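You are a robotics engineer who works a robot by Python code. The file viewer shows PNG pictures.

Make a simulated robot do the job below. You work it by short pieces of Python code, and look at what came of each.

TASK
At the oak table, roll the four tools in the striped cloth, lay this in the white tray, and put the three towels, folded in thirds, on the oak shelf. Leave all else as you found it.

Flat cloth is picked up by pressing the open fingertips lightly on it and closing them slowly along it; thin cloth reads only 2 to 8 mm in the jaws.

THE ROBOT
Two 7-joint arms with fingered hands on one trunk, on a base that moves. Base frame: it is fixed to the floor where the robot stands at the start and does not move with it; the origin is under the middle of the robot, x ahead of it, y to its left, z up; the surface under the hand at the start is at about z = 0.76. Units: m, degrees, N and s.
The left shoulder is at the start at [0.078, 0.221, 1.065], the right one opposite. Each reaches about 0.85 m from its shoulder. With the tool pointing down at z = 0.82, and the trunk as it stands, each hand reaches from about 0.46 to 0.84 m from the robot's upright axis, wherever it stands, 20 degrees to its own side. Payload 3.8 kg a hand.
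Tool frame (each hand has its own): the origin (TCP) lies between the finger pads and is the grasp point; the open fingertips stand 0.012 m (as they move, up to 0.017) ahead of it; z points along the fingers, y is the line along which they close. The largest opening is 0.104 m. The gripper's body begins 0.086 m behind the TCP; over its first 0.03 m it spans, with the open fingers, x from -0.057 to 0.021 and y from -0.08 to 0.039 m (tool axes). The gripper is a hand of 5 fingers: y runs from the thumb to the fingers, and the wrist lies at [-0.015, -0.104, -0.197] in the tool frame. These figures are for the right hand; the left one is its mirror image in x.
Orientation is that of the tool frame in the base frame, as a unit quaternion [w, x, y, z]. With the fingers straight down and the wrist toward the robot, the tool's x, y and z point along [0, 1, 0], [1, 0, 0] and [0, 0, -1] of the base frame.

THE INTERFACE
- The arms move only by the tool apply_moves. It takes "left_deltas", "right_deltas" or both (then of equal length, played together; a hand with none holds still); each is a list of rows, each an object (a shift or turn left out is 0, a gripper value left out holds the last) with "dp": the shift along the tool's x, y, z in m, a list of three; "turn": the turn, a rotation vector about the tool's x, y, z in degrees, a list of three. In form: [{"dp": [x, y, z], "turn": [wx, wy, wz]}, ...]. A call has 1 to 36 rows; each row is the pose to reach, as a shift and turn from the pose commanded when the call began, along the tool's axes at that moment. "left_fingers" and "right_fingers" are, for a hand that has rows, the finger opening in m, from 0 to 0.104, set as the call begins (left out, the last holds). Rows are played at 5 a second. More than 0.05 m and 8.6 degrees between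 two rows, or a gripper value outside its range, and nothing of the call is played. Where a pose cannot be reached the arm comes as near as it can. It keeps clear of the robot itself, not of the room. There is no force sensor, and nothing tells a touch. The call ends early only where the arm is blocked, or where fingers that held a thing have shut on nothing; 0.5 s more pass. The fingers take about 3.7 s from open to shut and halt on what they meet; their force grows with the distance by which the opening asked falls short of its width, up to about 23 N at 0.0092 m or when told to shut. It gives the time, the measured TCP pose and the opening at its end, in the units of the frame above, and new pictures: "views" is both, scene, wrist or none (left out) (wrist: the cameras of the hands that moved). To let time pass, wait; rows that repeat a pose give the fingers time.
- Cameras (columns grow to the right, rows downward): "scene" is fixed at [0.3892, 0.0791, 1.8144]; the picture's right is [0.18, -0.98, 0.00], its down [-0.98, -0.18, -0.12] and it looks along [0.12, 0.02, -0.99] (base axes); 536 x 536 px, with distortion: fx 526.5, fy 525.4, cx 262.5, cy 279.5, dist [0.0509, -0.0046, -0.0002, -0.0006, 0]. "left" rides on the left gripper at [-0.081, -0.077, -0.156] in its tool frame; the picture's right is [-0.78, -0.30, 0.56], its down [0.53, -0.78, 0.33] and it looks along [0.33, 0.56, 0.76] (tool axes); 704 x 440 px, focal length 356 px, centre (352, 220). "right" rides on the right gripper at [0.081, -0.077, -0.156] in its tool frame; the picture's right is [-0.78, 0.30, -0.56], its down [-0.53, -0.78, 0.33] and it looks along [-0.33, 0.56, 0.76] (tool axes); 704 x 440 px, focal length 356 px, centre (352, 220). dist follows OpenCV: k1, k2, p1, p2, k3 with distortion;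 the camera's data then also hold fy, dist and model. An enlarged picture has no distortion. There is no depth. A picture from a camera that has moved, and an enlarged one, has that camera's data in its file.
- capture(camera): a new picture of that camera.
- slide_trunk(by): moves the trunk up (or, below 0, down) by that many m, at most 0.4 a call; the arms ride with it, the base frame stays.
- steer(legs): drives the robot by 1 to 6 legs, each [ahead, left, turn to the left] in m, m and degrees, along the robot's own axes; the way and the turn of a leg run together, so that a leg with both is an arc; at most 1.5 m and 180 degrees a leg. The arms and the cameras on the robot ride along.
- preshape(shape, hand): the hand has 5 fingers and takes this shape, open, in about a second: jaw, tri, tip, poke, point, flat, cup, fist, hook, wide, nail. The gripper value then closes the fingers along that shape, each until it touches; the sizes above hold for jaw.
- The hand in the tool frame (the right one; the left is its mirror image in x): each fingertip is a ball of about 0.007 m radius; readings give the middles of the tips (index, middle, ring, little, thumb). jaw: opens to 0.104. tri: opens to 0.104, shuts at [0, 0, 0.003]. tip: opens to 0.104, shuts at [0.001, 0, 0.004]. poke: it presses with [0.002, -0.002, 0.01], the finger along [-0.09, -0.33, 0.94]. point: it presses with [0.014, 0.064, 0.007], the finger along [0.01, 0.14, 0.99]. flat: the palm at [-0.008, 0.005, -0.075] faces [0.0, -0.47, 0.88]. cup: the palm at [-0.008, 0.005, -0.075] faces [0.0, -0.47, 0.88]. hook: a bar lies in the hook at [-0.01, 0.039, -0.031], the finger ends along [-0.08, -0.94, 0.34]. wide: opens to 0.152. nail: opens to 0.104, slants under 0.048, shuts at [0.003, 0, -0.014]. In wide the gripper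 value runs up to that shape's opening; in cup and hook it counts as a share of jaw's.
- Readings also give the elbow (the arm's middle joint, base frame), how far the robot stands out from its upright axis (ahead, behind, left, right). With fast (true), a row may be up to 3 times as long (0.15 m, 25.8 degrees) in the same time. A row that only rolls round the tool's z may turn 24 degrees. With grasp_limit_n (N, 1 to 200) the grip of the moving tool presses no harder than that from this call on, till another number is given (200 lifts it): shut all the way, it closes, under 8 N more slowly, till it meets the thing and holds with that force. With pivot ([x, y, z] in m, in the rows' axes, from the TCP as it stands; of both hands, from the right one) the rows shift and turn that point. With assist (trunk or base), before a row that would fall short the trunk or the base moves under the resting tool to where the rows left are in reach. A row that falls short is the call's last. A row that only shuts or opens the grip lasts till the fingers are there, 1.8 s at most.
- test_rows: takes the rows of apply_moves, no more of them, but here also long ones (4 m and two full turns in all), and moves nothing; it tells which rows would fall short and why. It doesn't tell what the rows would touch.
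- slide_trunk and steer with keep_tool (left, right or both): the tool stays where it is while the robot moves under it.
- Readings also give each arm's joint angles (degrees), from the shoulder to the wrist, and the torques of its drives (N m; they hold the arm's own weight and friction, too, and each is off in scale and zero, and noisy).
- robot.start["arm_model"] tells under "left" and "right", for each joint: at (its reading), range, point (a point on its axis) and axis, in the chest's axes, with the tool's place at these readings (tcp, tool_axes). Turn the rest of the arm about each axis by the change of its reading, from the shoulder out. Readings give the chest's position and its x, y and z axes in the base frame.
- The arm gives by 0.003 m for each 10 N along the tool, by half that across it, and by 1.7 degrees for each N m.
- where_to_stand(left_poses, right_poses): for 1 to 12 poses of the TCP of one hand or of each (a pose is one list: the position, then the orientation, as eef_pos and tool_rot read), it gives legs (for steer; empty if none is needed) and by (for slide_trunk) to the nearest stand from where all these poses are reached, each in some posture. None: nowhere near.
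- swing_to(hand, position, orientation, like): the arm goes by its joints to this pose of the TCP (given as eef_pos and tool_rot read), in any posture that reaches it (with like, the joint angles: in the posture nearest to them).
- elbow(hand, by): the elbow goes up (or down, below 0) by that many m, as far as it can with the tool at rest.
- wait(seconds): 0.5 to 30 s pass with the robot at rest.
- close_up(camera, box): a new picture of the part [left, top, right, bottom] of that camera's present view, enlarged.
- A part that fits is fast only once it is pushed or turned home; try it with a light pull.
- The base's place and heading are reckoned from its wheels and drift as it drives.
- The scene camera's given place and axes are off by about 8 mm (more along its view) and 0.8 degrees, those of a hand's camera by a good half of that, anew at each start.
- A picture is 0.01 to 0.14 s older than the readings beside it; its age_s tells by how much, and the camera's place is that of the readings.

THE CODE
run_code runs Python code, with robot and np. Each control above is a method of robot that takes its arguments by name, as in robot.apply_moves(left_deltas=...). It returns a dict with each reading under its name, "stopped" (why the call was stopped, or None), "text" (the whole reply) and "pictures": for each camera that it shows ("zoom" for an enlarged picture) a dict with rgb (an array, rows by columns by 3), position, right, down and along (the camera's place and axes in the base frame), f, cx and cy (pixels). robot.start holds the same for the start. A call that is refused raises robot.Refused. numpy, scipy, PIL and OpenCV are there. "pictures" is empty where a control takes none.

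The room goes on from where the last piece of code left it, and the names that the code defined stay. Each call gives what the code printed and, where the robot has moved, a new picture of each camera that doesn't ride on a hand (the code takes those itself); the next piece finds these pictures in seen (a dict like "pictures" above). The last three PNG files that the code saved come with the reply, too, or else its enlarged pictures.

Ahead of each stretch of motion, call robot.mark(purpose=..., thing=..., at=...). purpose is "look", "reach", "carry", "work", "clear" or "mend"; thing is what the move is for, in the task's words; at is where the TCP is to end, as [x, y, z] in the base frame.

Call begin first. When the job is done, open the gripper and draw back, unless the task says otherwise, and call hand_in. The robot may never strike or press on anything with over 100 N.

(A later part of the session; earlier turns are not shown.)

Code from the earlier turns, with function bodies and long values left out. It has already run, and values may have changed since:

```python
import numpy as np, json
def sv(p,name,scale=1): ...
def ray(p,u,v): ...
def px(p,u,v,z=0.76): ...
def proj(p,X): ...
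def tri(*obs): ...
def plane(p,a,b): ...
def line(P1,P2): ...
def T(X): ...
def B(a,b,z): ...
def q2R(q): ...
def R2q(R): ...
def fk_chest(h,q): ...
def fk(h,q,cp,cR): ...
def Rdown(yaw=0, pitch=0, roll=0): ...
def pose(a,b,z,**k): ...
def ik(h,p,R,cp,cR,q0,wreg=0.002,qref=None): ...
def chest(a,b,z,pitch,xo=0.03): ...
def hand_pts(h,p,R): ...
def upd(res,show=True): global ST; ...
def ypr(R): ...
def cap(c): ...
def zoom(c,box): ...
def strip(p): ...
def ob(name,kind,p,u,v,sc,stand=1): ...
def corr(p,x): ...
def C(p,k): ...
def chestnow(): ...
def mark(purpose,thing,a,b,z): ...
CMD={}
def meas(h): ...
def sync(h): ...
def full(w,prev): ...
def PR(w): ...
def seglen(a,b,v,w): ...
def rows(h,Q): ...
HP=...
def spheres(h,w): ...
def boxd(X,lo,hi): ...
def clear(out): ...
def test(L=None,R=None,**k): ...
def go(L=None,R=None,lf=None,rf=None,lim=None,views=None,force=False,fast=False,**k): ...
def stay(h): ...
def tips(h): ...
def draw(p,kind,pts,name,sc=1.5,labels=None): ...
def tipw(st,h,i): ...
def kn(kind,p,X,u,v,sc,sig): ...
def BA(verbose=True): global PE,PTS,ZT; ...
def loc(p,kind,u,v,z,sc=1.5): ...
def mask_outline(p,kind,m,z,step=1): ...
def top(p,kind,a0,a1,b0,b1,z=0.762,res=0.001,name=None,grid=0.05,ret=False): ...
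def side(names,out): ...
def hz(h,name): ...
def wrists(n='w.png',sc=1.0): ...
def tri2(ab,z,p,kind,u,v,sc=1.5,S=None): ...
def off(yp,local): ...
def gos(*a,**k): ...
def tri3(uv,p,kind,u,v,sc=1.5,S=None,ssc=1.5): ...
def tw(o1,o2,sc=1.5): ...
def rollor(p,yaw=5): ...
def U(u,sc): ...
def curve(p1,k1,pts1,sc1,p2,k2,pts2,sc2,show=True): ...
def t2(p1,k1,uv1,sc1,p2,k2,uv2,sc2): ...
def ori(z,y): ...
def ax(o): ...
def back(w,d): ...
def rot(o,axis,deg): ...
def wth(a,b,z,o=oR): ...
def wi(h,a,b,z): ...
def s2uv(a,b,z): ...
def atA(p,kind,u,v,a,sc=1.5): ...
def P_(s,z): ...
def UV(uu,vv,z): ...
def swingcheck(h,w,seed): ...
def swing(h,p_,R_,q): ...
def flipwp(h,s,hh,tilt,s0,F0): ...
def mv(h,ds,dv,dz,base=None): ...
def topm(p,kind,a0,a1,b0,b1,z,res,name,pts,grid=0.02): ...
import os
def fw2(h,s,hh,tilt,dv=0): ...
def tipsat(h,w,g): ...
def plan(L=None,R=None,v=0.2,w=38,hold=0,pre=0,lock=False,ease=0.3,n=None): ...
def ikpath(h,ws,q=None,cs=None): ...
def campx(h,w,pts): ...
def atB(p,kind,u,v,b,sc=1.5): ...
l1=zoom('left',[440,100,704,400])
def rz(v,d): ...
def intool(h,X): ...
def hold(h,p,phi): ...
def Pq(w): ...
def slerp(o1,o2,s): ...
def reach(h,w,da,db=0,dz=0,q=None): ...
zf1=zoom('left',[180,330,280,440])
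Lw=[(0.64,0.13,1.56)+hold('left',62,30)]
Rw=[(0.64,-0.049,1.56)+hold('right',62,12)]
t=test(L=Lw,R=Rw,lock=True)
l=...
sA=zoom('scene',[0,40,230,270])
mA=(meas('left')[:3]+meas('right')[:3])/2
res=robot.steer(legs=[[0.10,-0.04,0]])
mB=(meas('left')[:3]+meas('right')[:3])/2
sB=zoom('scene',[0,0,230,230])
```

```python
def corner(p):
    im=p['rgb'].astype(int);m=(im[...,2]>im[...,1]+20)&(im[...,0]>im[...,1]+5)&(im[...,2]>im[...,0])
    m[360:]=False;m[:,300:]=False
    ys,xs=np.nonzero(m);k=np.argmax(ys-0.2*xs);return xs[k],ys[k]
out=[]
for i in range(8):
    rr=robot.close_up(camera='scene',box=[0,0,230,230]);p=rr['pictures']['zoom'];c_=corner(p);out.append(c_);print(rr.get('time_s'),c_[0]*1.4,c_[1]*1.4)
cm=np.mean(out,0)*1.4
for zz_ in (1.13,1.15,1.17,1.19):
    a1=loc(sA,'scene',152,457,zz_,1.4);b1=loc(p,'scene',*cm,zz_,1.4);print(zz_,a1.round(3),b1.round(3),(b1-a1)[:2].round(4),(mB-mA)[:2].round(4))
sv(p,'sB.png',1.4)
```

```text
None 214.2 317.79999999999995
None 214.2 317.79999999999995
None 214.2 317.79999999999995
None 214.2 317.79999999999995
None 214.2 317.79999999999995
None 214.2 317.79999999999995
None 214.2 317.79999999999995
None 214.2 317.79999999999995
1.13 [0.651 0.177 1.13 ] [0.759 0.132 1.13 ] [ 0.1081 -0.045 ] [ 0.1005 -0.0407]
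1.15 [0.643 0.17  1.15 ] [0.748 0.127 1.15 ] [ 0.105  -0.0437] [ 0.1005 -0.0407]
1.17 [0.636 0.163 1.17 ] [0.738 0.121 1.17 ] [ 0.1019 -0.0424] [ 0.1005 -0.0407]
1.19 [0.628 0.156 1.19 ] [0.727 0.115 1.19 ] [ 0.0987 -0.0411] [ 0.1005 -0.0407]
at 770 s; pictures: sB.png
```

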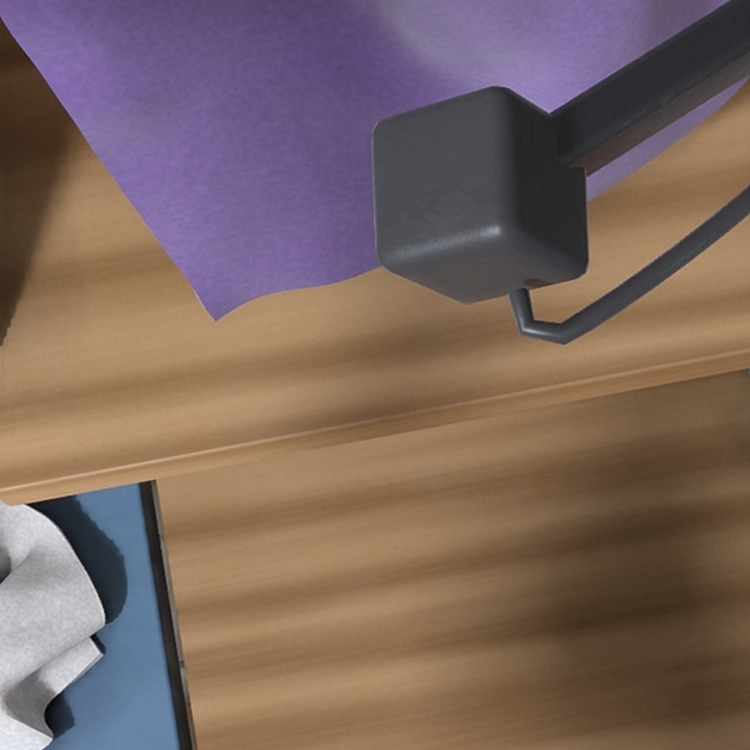

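```python
for nm,uv in dict(topfront=(945,170),foot=(845,258),topback=(808,43),backfoot=(725,133)).items(): print(nm,[atB(l1,'left',*uv,b_,1.8).round(3).tolist() for b_ in (-0.52,-0.54,-0.56)])
def clear(out):
    N=len(next(iter(out.values())));m=dict(shelf=9,wall=9,hands=9,ends=9)
    for i in range(N):
        S={h:spheres(h,out[h][i] if h in out else CMD[h]) for h in ('left','right')}
        for h in out:
            X,r_=S[h]
            m['shelf']=min(m['shelf'],(boxd(X,[0.70,-0.58,1.083],[0.95,0.27,ZS])-r_).min(),(boxd(X,[0.70,0.33,1.0],[0.95,1.2,1.25])-r_).min())
            m['ends']=min(m['ends'],(boxd(X,[0.785,0.236,1.1],[0.95,0.258,1.235])-r_).min(),(boxd(X,[0.775,-0.56,1.1],[0.95,-0.535,1.235])-r_).min())
            m['wall']=min(m['wall'],(X[:,1]+0.615-r_).min(),(0.93-X[:,0]-r_).min())
        d=np.linalg.norm(S['left'][0][:,None]-S['right'][0][None],axis=2)-S['left'][1][:,None]-S['right'][1][None]
        m['hands']=min(m['hands'],d.min())
    return {k:round(float(x),3) for k,x in m.items()}
ZS=1.112
def pair(a_,h_,p_,bc,half,phL=22,phR=12):
    return (a_,bc+half,ZS+h_)+hold('left',p_,phL),(a_,bc-half,ZS+h_)+hold('right',p_,phR)
def pairs(ws,bc,half,**k):
    P=[pair(*w,bc,half,**k) for w in ws];return dict(L=[p[0] for p in P],R=[p[1] for p in P])
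Z1=[(0.855,0.42,68)];Z2=[(0.86,0.385,68),(0.835,0.368,65),(0.73,0.265,52)];Z3=[(0.77,0.238,48),(0.82,0.19,48),(0.863,0.136,52)];Z4=[(0.83,0.112,48),(0.785,0.068,42),(0.75,0.03,38)]
k=pairs(Z1+Z2+Z3+Z4,0.078,0.0915);t=test(**k,lock=True);ikpath('left',k['L']);ikpath('right',k['R'])
```

```text
topfront [[0.762, -0.52, 1.226], [0.767, -0.54, 1.223], [0.773, -0.56, 1.22]]
foot [[0.762, -0.52, 1.123], [0.768, -0.54, 1.117], [0.773, -0.56, 1.112]]
topback [[0.929, -0.52, 1.229], [0.938, -0.54, 1.226], [0.948, -0.56, 1.223]]
backfoot [[0.928, -0.52, 1.124], [0.938, -0.54, 1.119], [0.948, -0.56, 1.113]]
20 rows {'shelf': -0.01, 'wall': 0.014, 'hands': 0.064, 'ends': -0.005}
every row is in reach
left fingertips at the last pose, as now bent (base frame): [[0.645, 0.426, 1.144], [0.643, 0.439, 1.139], [0.635, 0.456, 1.134], [0.626, 0.472, 1.14], [0.635, 0.428, 1.136]]
right fingertips at the last pose, as now bent (base frame): [[0.71, 0.267, 1.145], [0.715, 0.25, 1.139], [0.717, 0.234, 1.138], [0.719, 0.218, 1.146], [0.703, 0.258, 1.136]]
l [  0.855   0.169   1.532 -20.536  69.464  -8.067] [ 74.  27. -28.  63.  59. -21.  -5.] 0.0 50 elb [0.38 0.3  1.32]
l [  0.86    0.169   1.497 -20.536  69.464  -8.067] [ 71.  28. -30.  64.  62. -16.  -6.] 0.0 51 elb [0.37 0.3  1.31]
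l [  0.835   0.169   1.48  -20.111  66.619  -9.109] [ 65.  32. -29.  74.  50. -21.   9.] 0.0 55 elb [0.36 0.32 1.29]
l [  0.73    0.169   1.377 -17.66   54.081 -13.334] [ 41.  46. -20. 106.  37. -35.  34.] 0.0 38 elb [0.27 0.38 1.23]
l [  0.77    0.169   1.35  -16.712  50.144 -14.517] [ 47.  42. -26.  95.  41. -34.  29.] 0.0 49 elb [0.3  0.37 1.24]
l [  0.82    0.169   1.302 -16.712  50.144 -14.517] [ 51.  36. -31.  80.  46. -25.  20.] 0.0 59 elb [0.32 0.34 1.24]
l [  0.863   0.169   1.248 -17.66   54.081 -13.334] [ 60.  36. -53.  62.  56.  -3.  17.] 0.0 59 elb [0.34 0.33 1.27]
l [  0.83    0.169   1.224 -16.712  50.144 -14.517] [ 48.  36. -38.  73.  47. -13.  19.] 0.0 59 elb [0.31 0.34 1.23]
l [  0.785   0.169   1.18  -15.128  44.16  -16.164] [ 37.  39. -31.  84.  40. -19.  25.] 0.0 60 elb [0.28 0.35 1.2 ]
l [  0.75    0.169   1.142 -13.968  40.119 -17.169] [ 29.  41. -29.  90.  36. -22.  30.] 0.0 54 elb [0.25 0.36 1.19]
r [ 0.855 -0.013  1.532 11.149 68.436  4.467] [ 83.  -0. -44.  54. -16. -32.  62.] 0.0 23 elb [ 0.4  -0.24  1.36]
r [ 0.86  -0.013  1.497 11.149 68.436  4.467] [ 78.  -0. -43.  55. -22. -30.  65.] 0.0 23 elb [ 0.4  -0.24  1.34]
r [ 0.835 -0.013  1.48  10.904 65.481  5.041] [ 74.   3. -43.  66. -17. -37.  59.] 0.0 26 elb [ 0.4  -0.26  1.31]
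r [ 0.73  -0.013  1.377  9.509 52.612  7.354] [ 56.  10. -44.  98. -10. -60.  53.] 0.0 33 elb [ 0.36 -0.29  1.23]
r [ 0.77  -0.013  1.35   8.976 48.629  7.997] [ 59.   8. -44.  87.  -7. -55.  53.] 0.0 31 elb [ 0.37 -0.29  1.24]
r [ 0.82  -0.013  1.302  8.976 48.629  7.997] [ 59.   5. -44.  72. -11. -43.  57.] 0.0 28 elb [ 0.37 -0.27  1.24]
r [ 0.863 -0.013  1.248  9.509 52.612  7.354] [ 59.  -1. -44.  54. -30. -27.  72.] 0.0 22 elb [ 0.37 -0.24  1.24]
r [ 0.83  -0.013  1.224  8.976 48.629  7.997] [ 53.   3. -44.  65. -22. -34.  64.] 0.0 26 elb [ 0.36 -0.26  1.21]
r [ 0.785 -0.013  1.18   8.095 42.63   8.888] [ 45.   6. -44.  77. -18. -42.  60.] 0.0 29 elb [ 0.33 -0.27  1.18]
r [ 0.75  -0.013  1.142  7.456 38.616  9.43 ] [ 39.   8. -44.  83. -17. -45.  59.] 0.0 31 elb [ 0.31 -0.28  1.16]
at 770 s; pictures: scene
```

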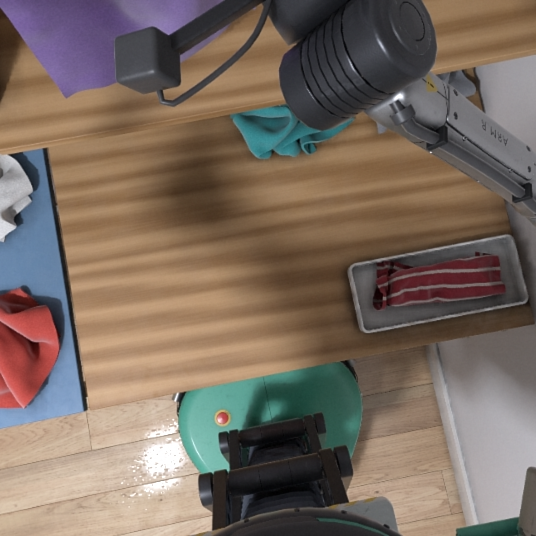

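```python
def spheres(h,w,g=None):
    g=GAP[h] if g is None else g
    H=HP.copy();H[0,1]=g/2+0.014;H[1,1]=-(g/2+0.012);H[2,1]=g/2+0.012;H[10,1]=-0.034-0.15*g
    H=np.vstack([H,[0,g/4+0.028,-0.035,0.012],[-0.045,g/4+0.022,-0.045,0.012]])
    p,R_=PR(w);pts=H[:,:3]*[1 if h=='right' else -1,1,1]
    return np.array([T(x) for x in p+pts@R_.T]),H[:,3]
GAP={'left':0.0,'right':0.0}
k=pairs(Z1+Z2+Z3+Z4,0.072,0.0915);print(clear(plan(**k,lock=True)))
mark('carry','purple towel',0.855,0.163,ZS+0.42)
res=gos(**pairs(Z1,0.072,0.0915),lock=True,v=0.08,ease=1.0)
robot.wait(seconds=1.0)
sC=zoom('scene',[0,0,230,130]);sv(sC,'sC.png',1.6)
```

```text
{'shelf': 0.013, 'wall': 0.049, 'hands': 0.064, 'ends': -0.003}
  l t=773.1 rows 14 [0.854  0.1634 1.5325] [-20.8  69.4  -8. ] err [-1.  -0.1  0.5] gap 0.0 elb [0.38 0.29 1.32]
  r t=773.1 rows 14 [ 0.8537 -0.0193  1.5323] [11.1 68.3  4.4] err [-1.3  0.2  0.3] gap 0.0 elb [ 0.4  -0.26  1.38]
at 774 s; pictures: scene, sC.png
```

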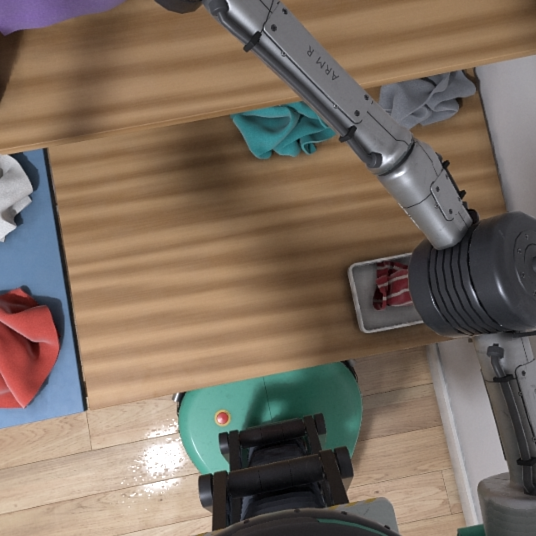

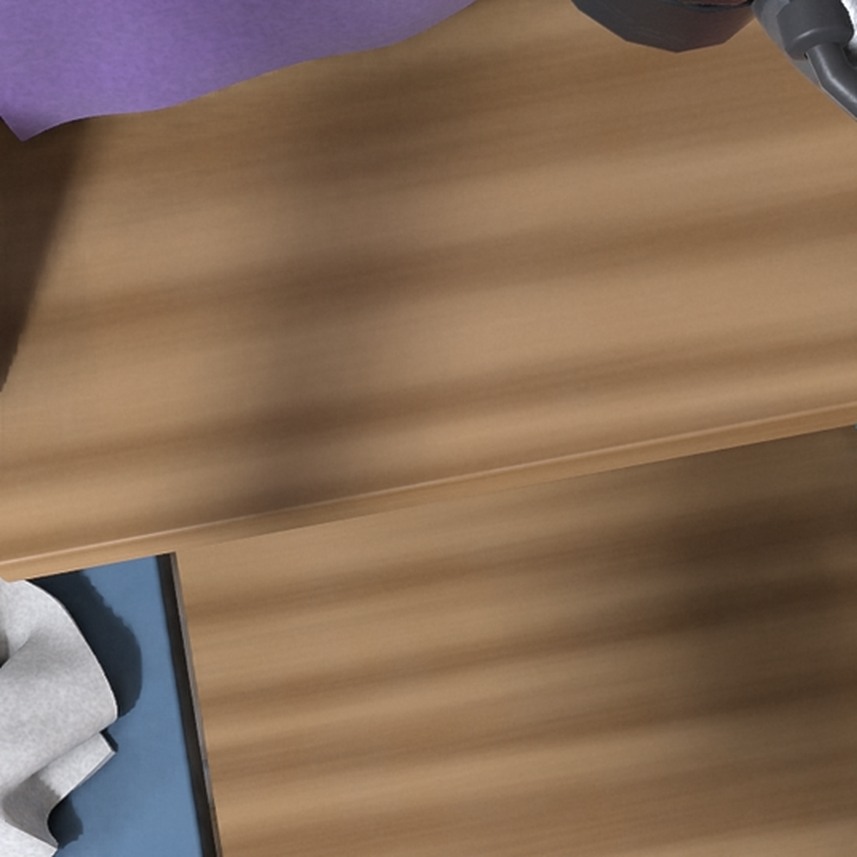

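```python
sC=zoom('scene',[0,0,230,130]);mC=(meas('left')[:3]+meas('right')[:3])/2
c_=corner({'rgb':sC['rgb'][:, :200]});print(np.array(c_)*1.6)
for dz_ in (0.36,0.38,0.40,0.42):
    a1=loc(sA,'scene',152,457,mA[2]-dz_,1.4)-mA;b1=loc(p,'scene',*cm,mB[2]-dz_,1.4)-mB;c1=loc(sC,'scene',c_[0],c_[1],mC[2]-dz_,1)-mC
    print(dz_,a1.round(3),b1.round(3),c1.round(3))
top(sC,'scene',0.76,0.92,-0.1,0.26,z=1.15,res=0.0004,name='t1.png',grid=0.02)
for w in Z1+Z2+Z3+Z4:
    L_=pair(*w,0.072,0.0915)[0];X,r_=spheres('left',L_);d=boxd(X,[0.785,0.236,1.1],[0.95,0.258,1.235])-r_;print(w,d.argmin(),d.min().round(3),X[d.argmin()].round(3))
```

```text
[ 20.8 137.6]
0.36 [-0.016  0.111 -0.36 ] [-0.019  0.112 -0.36 ] [-0.02   0.109 -0.36 ]
0.38 [-0.009  0.118 -0.38 ] [-0.009  0.117 -0.38 ] [-0.006  0.117 -0.38 ]
0.4 [-0.001  0.125 -0.4  ] [ 0.002  0.123 -0.4  ] [ 0.007  0.125 -0.4  ]
0.42 [ 0.007  0.132 -0.42 ] [ 0.013  0.129 -0.42 ] [ 0.021  0.132 -0.42 ]
(0.855, 0.42, 68) 9 0.243 [0.652 0.251 1.502]
(0.86, 0.385, 68) 9 0.21 [0.657 0.251 1.467]
(0.835, 0.368, 65) 8 0.216 [0.691 0.232 1.476]
(0.73, 0.265, 52) 2 0.15 [0.736 0.213 1.387]
(0.77, 0.238, 48) 2 0.115 [0.777 0.213 1.36 ]
(0.82, 0.19, 48) 2 0.068 [0.827 0.213 1.312]
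(0.863, 0.136, 52) 7 0.015 [0.775 0.219 1.292]
(0.83, 0.112, 48) 2 0.011 [0.837 0.213 1.234]
(0.785, 0.068, 42) 6 -0.002 [0.774 0.226 1.252]
(0.75, 0.03, 38) 6 0.017 [0.744 0.226 1.215]
at 774 s; pictures: t1.png
```

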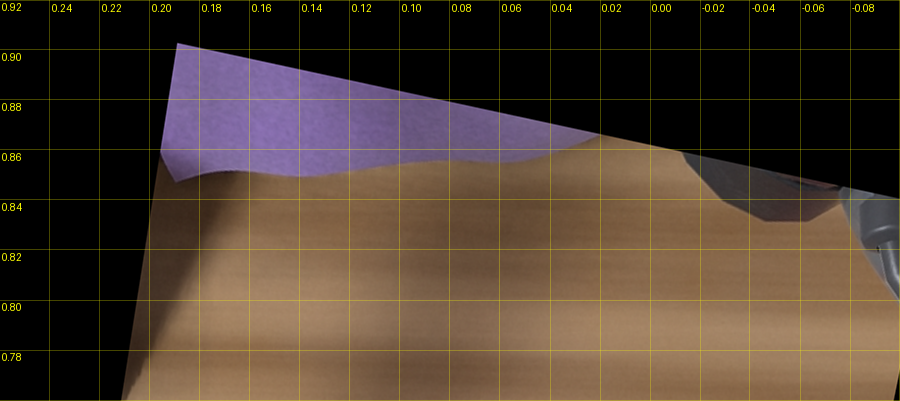

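```python
BC=0.068;HF=0.0915
Z2=[(0.862,0.392,68),(0.855,0.376,67),(0.835,0.362,64),(0.73,0.258,50)]
mark('work','purple towel',0.75,0.16,ZS+0.03)
res=gos(**pairs(Z2,BC,HF,phL=18),lock=True,v=0.07,ease=0.6)
l=cap('left');r=cap('right');sv(l,'l.png',1.5);sv(r,'r.png',1.5)
sC=zoom('scene',[0,0,260,200]);sv(sC,'sC.png',1.4)
```

```text
l t=778.6 rows 19 [0.7292 0.16   1.371 ] [-14.   51.3 -11.4] err [-0.8  0.5  1. ] gap 0.0 elb [0.29 0.32 1.19]
  r t=778.6 rows 19 [ 0.7291 -0.0236  1.3702] [ 9.1 50.7  7.7] err [-0.9 -0.1  0.2] gap 0.0 elb [ 0.37 -0.34  1.28]
at 779 s; pictures: scene, l.png, r.png, sC.png
```

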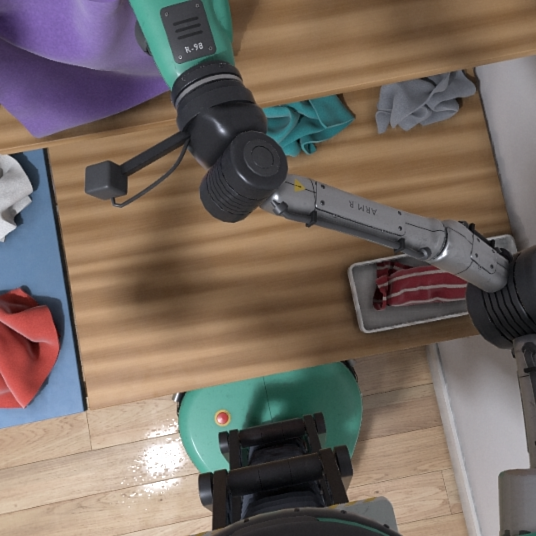

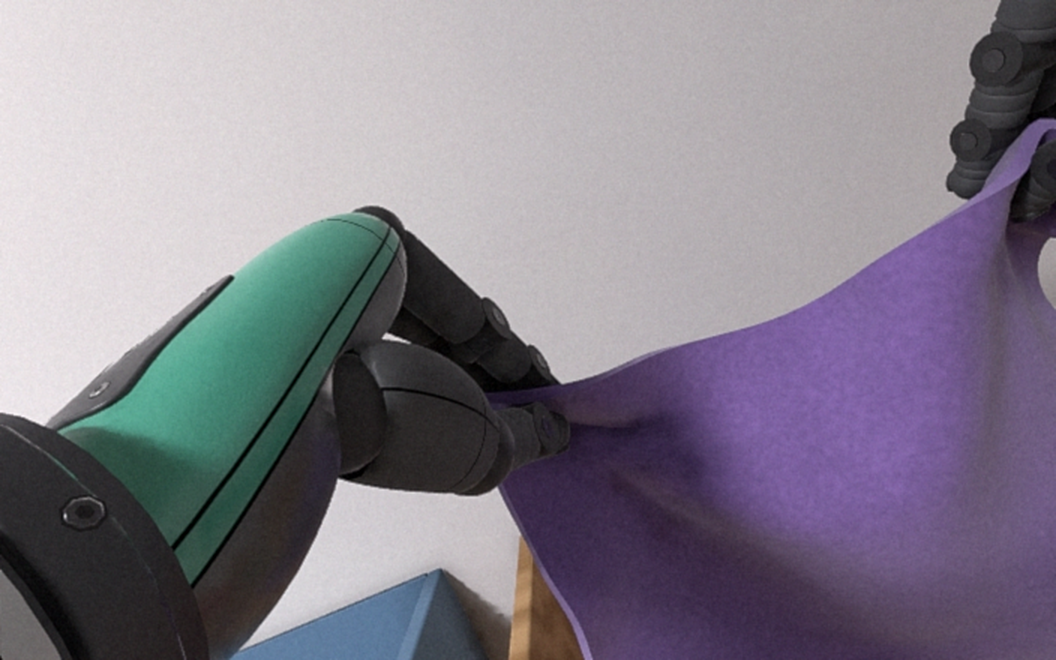

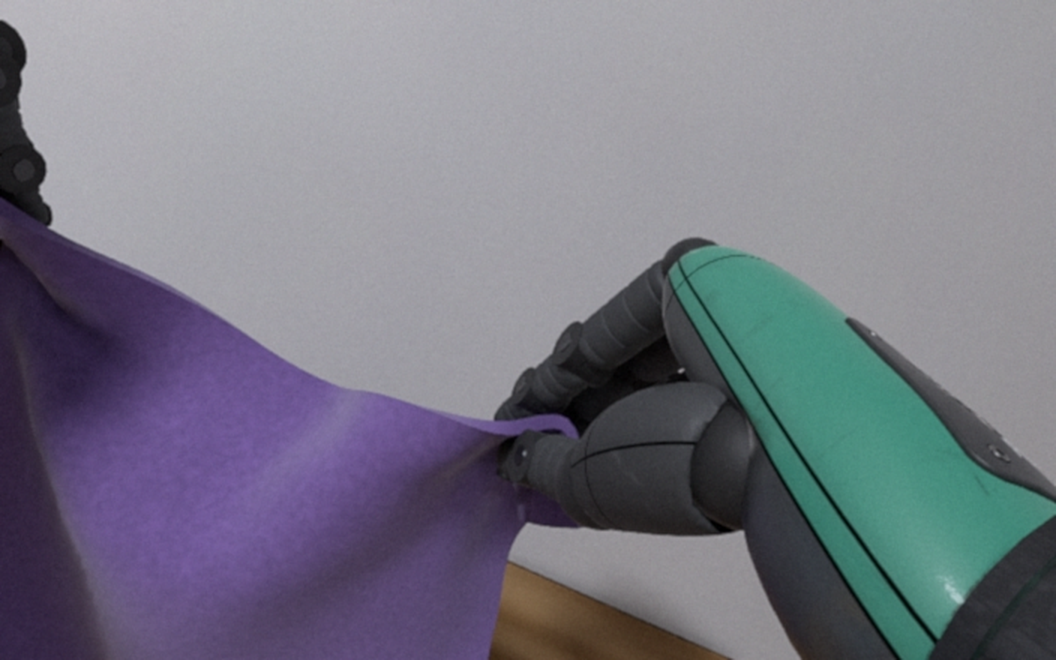

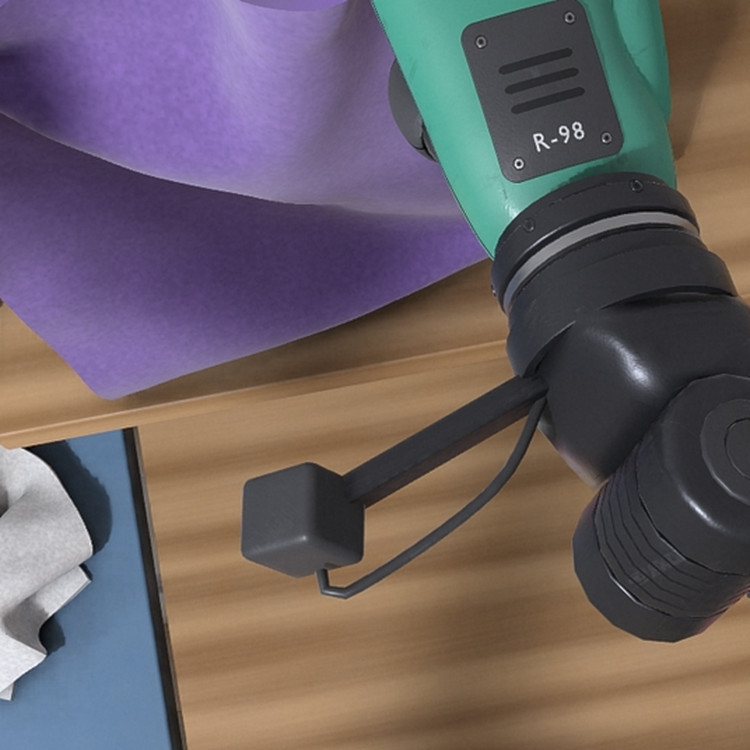

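```python
top(sC,'scene',0.68,0.86,-0.1,0.26,z=1.13,res=0.0004,name='t0.png',grid=0.02)
Z3=[(0.775,0.235,46),(0.825,0.188,46),(0.865,0.134,48)]
k=pairs(Z3,BC,HF,phL=14);print(clear(plan(**k,lock=True)))
res=gos(**k,lock=True,v=0.07,ease=0.6,force=True)
l=cap('left');r=cap('right');sv(l,'l.png',1.2);sv(r,'r.png',1.2);side(['l.png','r.png'],'lr.png');os.remove('l.png');os.remove('r.png')
sC=zoom('scene',[0,0,260,200]);top(sC,'scene',0.68,0.92,-0.1,0.26,z=1.125,res=0.0004,name='t1.png',grid=0.02)
```

```text
{'shelf': 0.07, 'wall': 0.046, 'hands': 0.039, 'ends': 0.026}
  l t=783.0 rows 17 [0.8651 0.1598 1.2463] [-10.5  48.9  -9.4] err [0.1 0.3 0.3] gap 0.0 elb [0.34 0.27 1.22]
  r t=783.0 rows 17 [ 0.8648 -0.0233  1.2467] [ 8.9 48.7  7.9] err [-0.2  0.2  0.7] gap 0.0 elb [ 0.38 -0.27  1.27]
at 783 s; pictures: scene, t0.png, lr.png, t1.png
```

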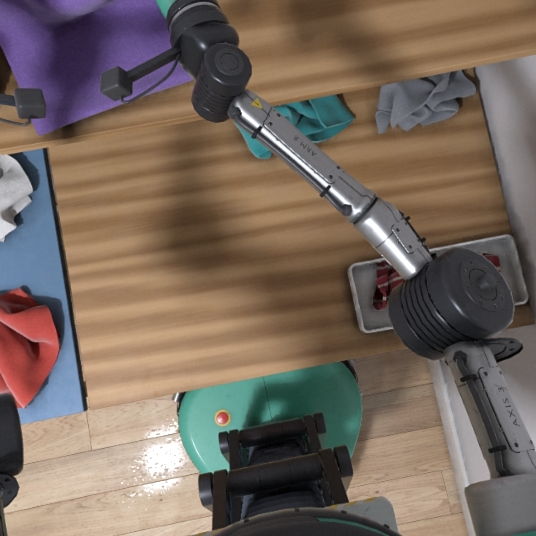

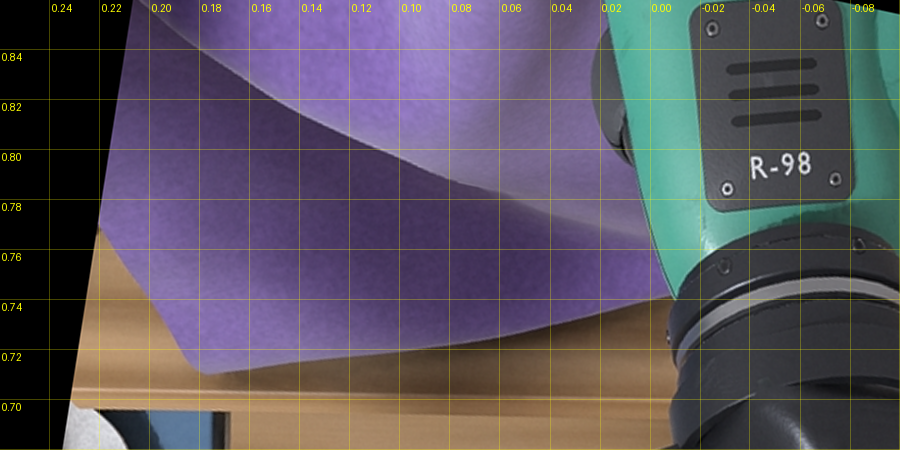

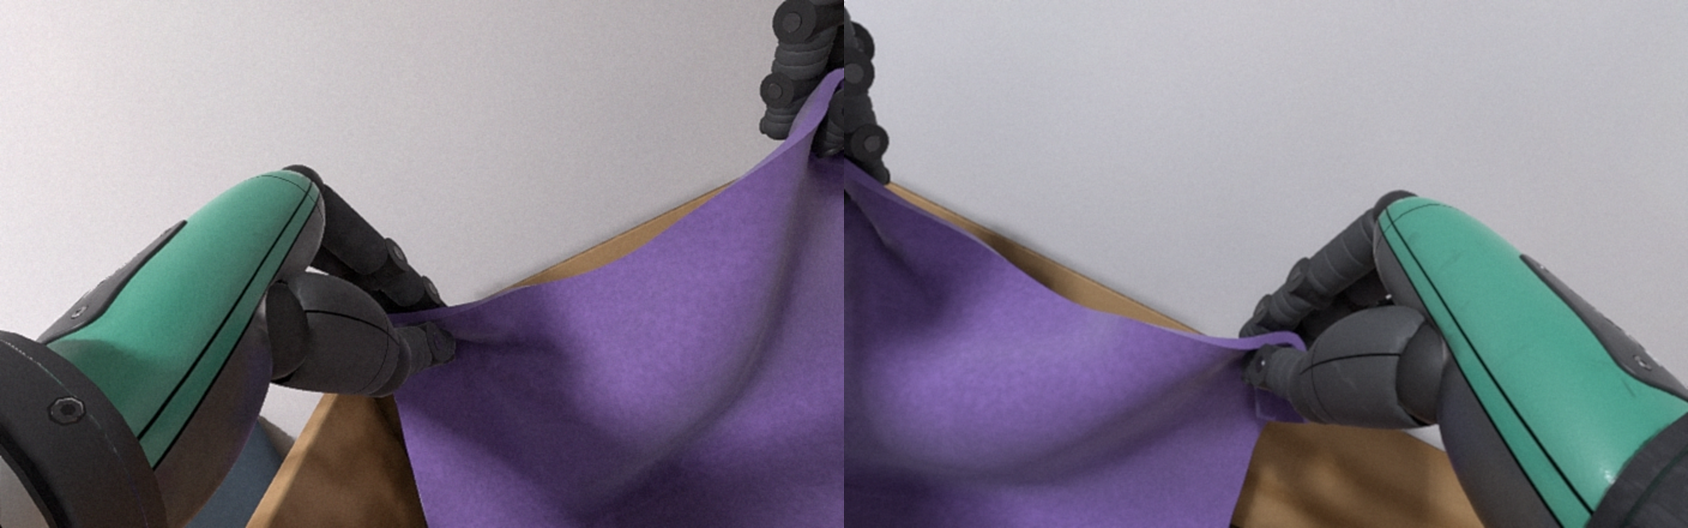

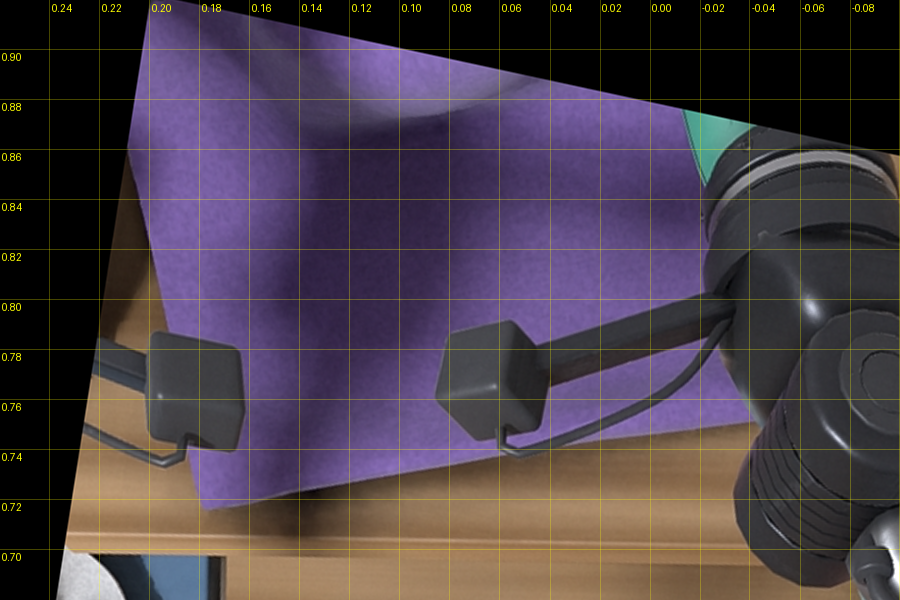

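```python
def pairr(a_,h_,p_,bc,half,ro,phL=14,phR=12):
    c_,s_=np.cos(np.radians(ro)),np.sin(np.radians(ro))
    return (a_-half*s_,bc+half*c_,ZS+h_)+rot(hold('left',p_,phL),(0,0,1),ro),(a_+half*s_,bc-half*c_,ZS+h_)+rot(hold('right',p_,phR),(0,0,1),ro)
def prs(ws,half,**k):
    P=[pairr(w[0],w[1],w[2],w[3],half,w[4],**k) for w in ws];return dict(L=[p[0] for p in P],R=[p[1] for p in P])
k=prs([(0.884,0.162,52,0.074,7)],HF);t=test(**k,lock=True)
if 'every row' in t['text']:
    res=gos(**k,lock=True,v=0.04,w=10,ease=0.5,force=True)
    sC=zoom('scene',[0,0,260,200]);top(sC,'scene',0.68,0.92,-0.1,0.26,z=1.125,res=0.0004,name='t1.png',grid=0.02)
```

```text
3 rows {'shelf': 0.075, 'wall': 0.016, 'hands': 0.039, 'ends': 0.03}
every row is in reach
left fingertips at the last pose, as now bent (base frame): [[0.762, 0.468, 1.277], [0.757, 0.481, 1.275], [0.746, 0.496, 1.271], [0.733, 0.509, 1.278], [0.753, 0.469, 1.267]]
right fingertips at the last pose, as now bent (base frame): [[0.845, 0.317, 1.279], [0.853, 0.301, 1.273], [0.857, 0.286, 1.271], [0.86, 0.269, 1.278], [0.841, 0.308, 1.268]]
  l t=785.3 rows 8 [0.8724 0.165  1.2747] [-4.2 52.8 -8.7] err [-0.4  0.2  0.7] gap 0.0 elb [0.34 0.24 1.2 ]
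  r t=785.3 rows 8 [ 0.894  -0.0176  1.2746] [16.2 52.7  7.2] err [-1.1 -0.8  0.6] gap 0.0 elb [ 0.39 -0.24  1.3 ]
at 785 s; pictures: scene, t1.png
```

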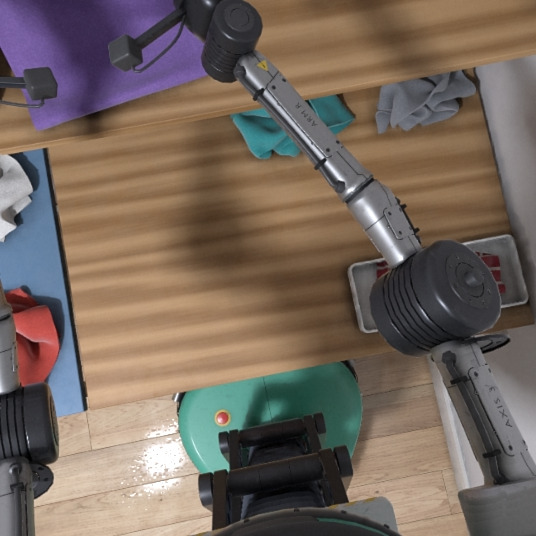

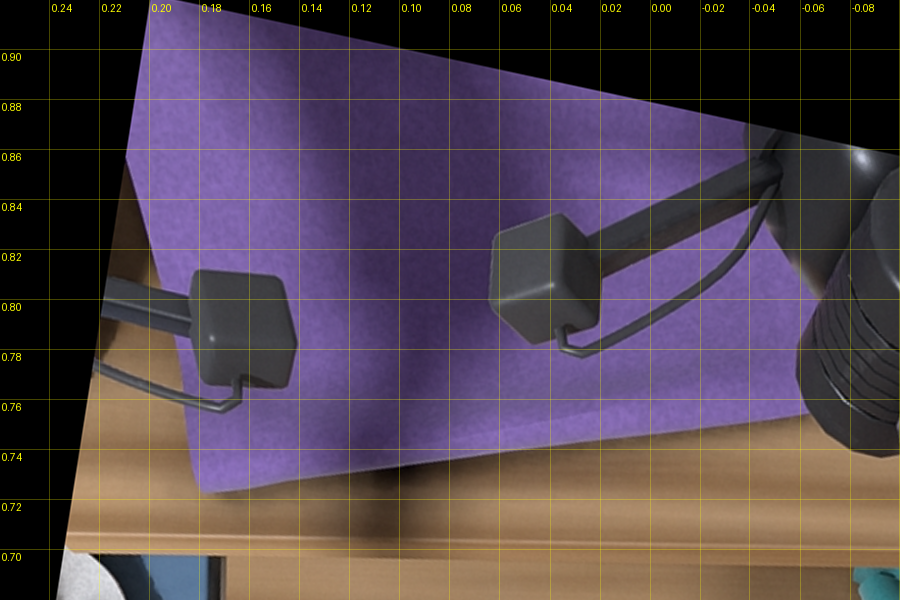

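```python
k=prs([(0.868,0.137,50,0.072,6),(0.83,0.112,46,0.070,6),(0.79,0.075,42,0.067,6),(0.756,0.045,38,0.064,6)],HF);t=test(**k,lock=True)
if 'every row' in t['text']:
    res=gos(**k,lock=True,v=0.06,ease=0.6,force=True)
    l=cap('left');r=cap('right');sv(l,'l.png',1.5);sv(r,'r.png',1.5)
    sC=zoom('scene',[0,0,260,200]);top(sC,'scene',0.68,0.92,-0.1,0.26,z=1.13,res=0.0004,name='t1.png',grid=0.02)
```

```text
6 rows {'shelf': 0.028, 'wall': 0.023, 'hands': 0.039, 'ends': 0.015}
every row is in reach
left fingertips at the last pose, as now bent (base frame): [[0.648, 0.413, 1.158], [0.643, 0.426, 1.155], [0.632, 0.441, 1.152], [0.62, 0.454, 1.16], [0.637, 0.413, 1.15]]
right fingertips at the last pose, as now bent (base frame): [[0.728, 0.261, 1.16], [0.736, 0.245, 1.154], [0.739, 0.229, 1.153], [0.743, 0.213, 1.161], [0.722, 0.251, 1.151]]
  l t=789.6 rows 18 [0.7461 0.1555 1.1575] [ -2.5  38.8 -10.8] err [-0.3  0.5  0.5] gap 0.0 elb [0.24 0.26 1.12]
  r t=789.6 rows 18 [ 0.7653 -0.027   1.1576] [13.2 38.6  9.2] err [-0.2  0.   0.6] gap 0.0 elb [ 0.35 -0.34  1.23]
at 790 s; pictures: scene, l.png, r.png, t1.png
```

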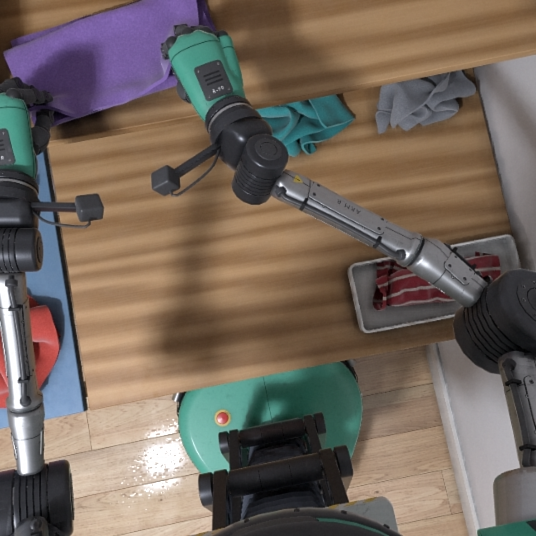

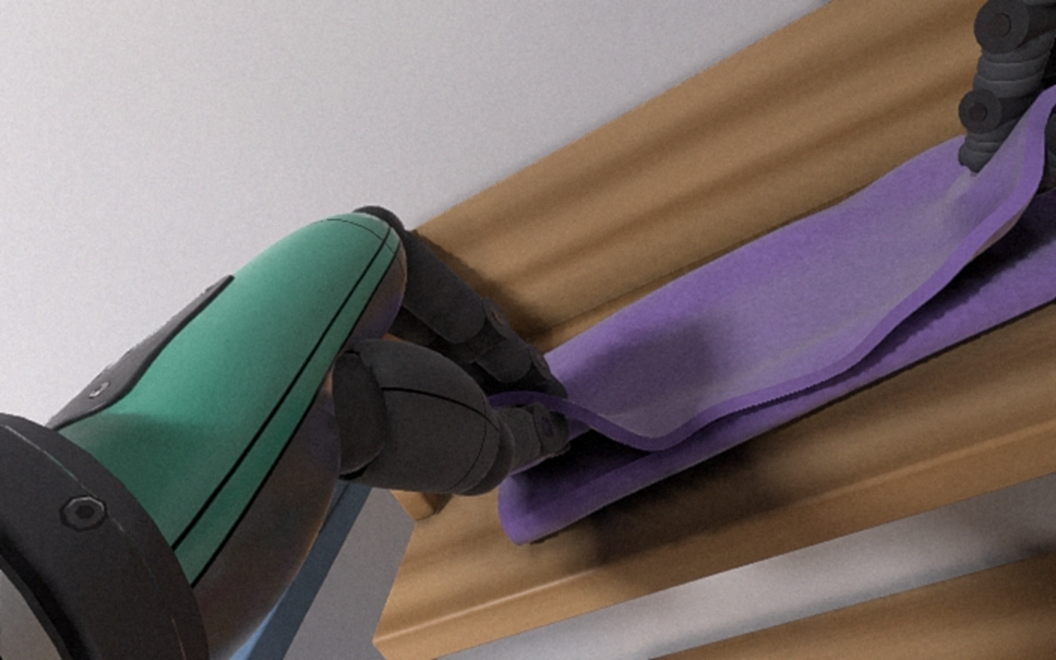

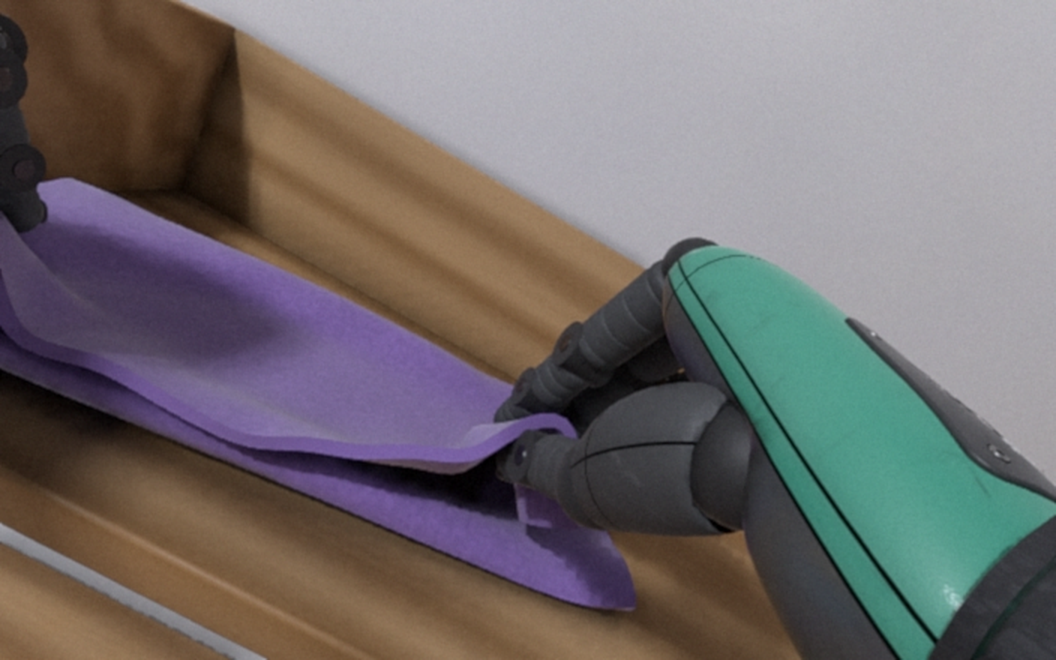

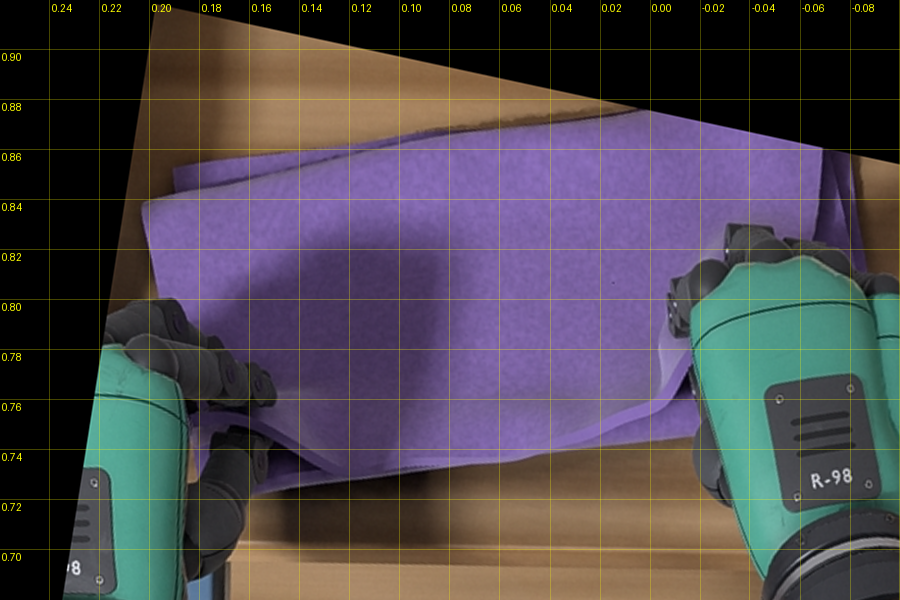

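```python
zf2=zoom('left',[240,280,400,440]);sv(zf2,'zf2.png',1.4)
zr2=zoom('right',[300,260,460,420]);sv(zr2,'zr2.png',1.4)
print(tips('left').round(3),tips('right').round(3))
print(t2(zf1,'left',(435,480),1.2,l,'left',(432,514),1.5))
print('crease1 left end',t2(l,'left',(520,543),1.5,l,'left',(520,543),1.5) if 0 else '')
for zz_ in (1.10,1.11,1.12): print(zz_,'foot',loc(l,'left',432,514,zz_).round(3),loc(zf1,'left',435,480,zz_,1.2).round(3),'back corner',loc(r,'right',178,190,zz_).round(3),loc(zf1,'left',497,118,zz_,1.2).round(3),'front edge',loc(l,'left',700,546,zz_).round(3),loc(r,'right',200,548,zz_).round(3))
```

```text
[[0.753 0.15  1.158]
 [0.753 0.164 1.154]
 [0.748 0.183 1.152]
 [0.742 0.2   1.16 ]
 [0.743 0.155 1.15 ]] [[ 0.774 -0.019  1.161]
 [ 0.775 -0.037  1.154]
 [ 0.772 -0.054  1.153]
 [ 0.77  -0.07   1.162]
 [ 0.765 -0.027  1.151]]
(array([0.7805, 0.2366, 1.1148]), 0.0014)
crease1 left end 
1.1 foot [0.801 0.252 1.1  ] [0.804 0.244 1.1  ] back corner [0.961 0.237 1.1  ] [0.99  0.243 1.1  ] front edge [0.723 0.123 1.1  ] [0.72  0.047 1.1  ]
1.11 foot [0.785 0.241 1.11 ] [0.79  0.239 1.11 ] back corner [0.936 0.221 1.11 ] [0.969 0.239 1.11 ] front edge [0.713 0.121 1.11 ] [0.712 0.044 1.11 ]
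1.12 foot [0.77 0.23 1.12] [0.775 0.235 1.12 ] back corner [0.911 0.206 1.12 ] [0.948 0.234 1.12 ] front edge [0.703 0.119 1.12 ] [0.703 0.042 1.12 ]
at 790 s; pictures: zf2.png, zr2.png
```

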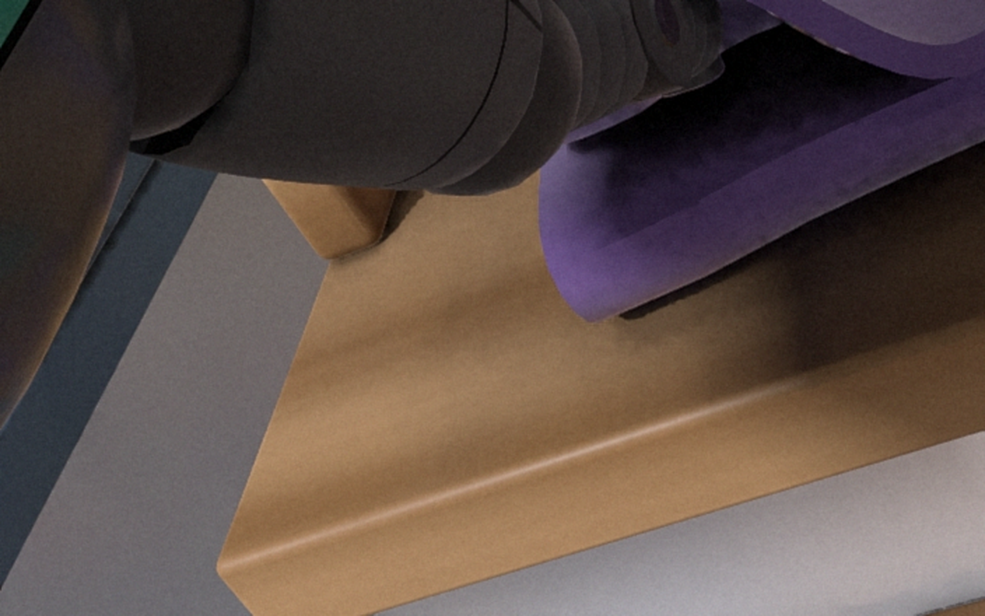

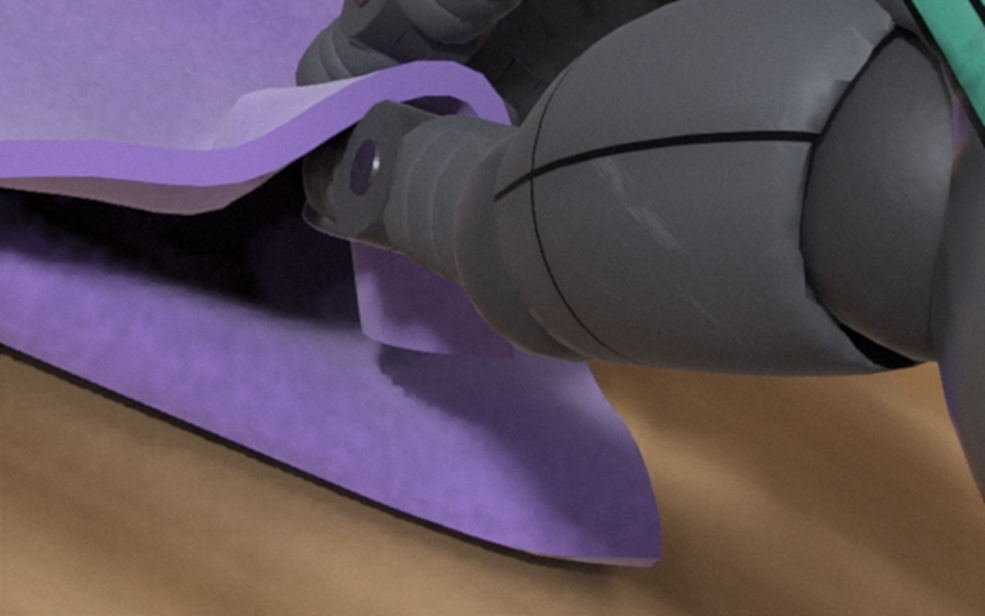

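```python
ZS=1.114
k=prs([(0.751,0.037,38,0.064,6)],HF+0.001)
res=gos(**k,lock=True,n=3,force=True)
mark('clear','purple towel',0.66,0.19,1.2)
res=gos(L=stay('left'),R=stay('right'),lf=0.02,rf=0.02,n=4,force=True)
GAP={'left':0.02,'right':0.02}
def sh(h,da,db,dz,base=None):
    c=np.array(CMD[h] if base is None else base,float);c[:3]+=[da,db,dz];return tuple(c)
Lw=[sh('left',-0.016,0.010,0.002),sh('left',-0.04,0.018,0.006),sh('left',-0.07,0.022,0.035)]
Rw=[sh('right',-0.010,-0.022,0.002),sh('right',-0.03,-0.048,0.006),sh('right',-0.065,-0.062,0.035)]
print(clear(plan(L=Lw,R=Rw,lock=True)))
res=gos(L=Lw,R=Rw,lock=True,v=0.06,force=True)
l=cap('left');r=cap('right');sv(l,'l.png',1.5);sv(r,'r.png',1.5)
sC=zoom('scene',[0,0,260,200]);top(sC,'scene',0.68,0.92,-0.12,0.26,z=1.13,res=0.0004,name='t1.png',grid=0.02)
```

```text
l t=790.5 rows 3 [0.7412 0.156  1.1521] [ -2.5  38.9 -10.7] err [-0.1  0.   1.1] gap 0.0 elb [0.24 0.26 1.12]
  r t=790.5 rows 3 [ 0.7606 -0.0285  1.1519] [13.2 38.6  9.2] err [-0.1 -0.5  0.9] gap 0.0 elb [ 0.35 -0.35  1.22]
  l t=792.0 rows 4 [0.7414 0.1562 1.1522] [ -2.5  38.8 -10.8] err [0.  0.2 1.2] gap 0.0216 elb [0.24 0.26 1.12]
  r t=792.0 rows 4 [ 0.7598 -0.0282  1.1513] [13.2 38.6  9.2] err [-0.8 -0.2  0.3] gap 0.0196 elb [ 0.35 -0.35  1.22]
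{'shelf': 0.014, 'wall': 0.144, 'hands': 0.056, 'ends': 0.038}
  l t=794.7 rows 11 [0.6705 0.1781 1.1875] [ -2.5  38.9 -10.7] err [-0.9  0.1  1.5] gap 0.0216 elb [0.19 0.29 1.11]
  r t=794.7 rows 11 [ 0.6957 -0.0895  1.187 ] [13.4 38.8  9.2] err [0.  0.5 1. ] gap 0.0196 elb [ 0.31 -0.43  1.24]
at 795 s; pictures: scene, l.png, r.png, t1.png
```

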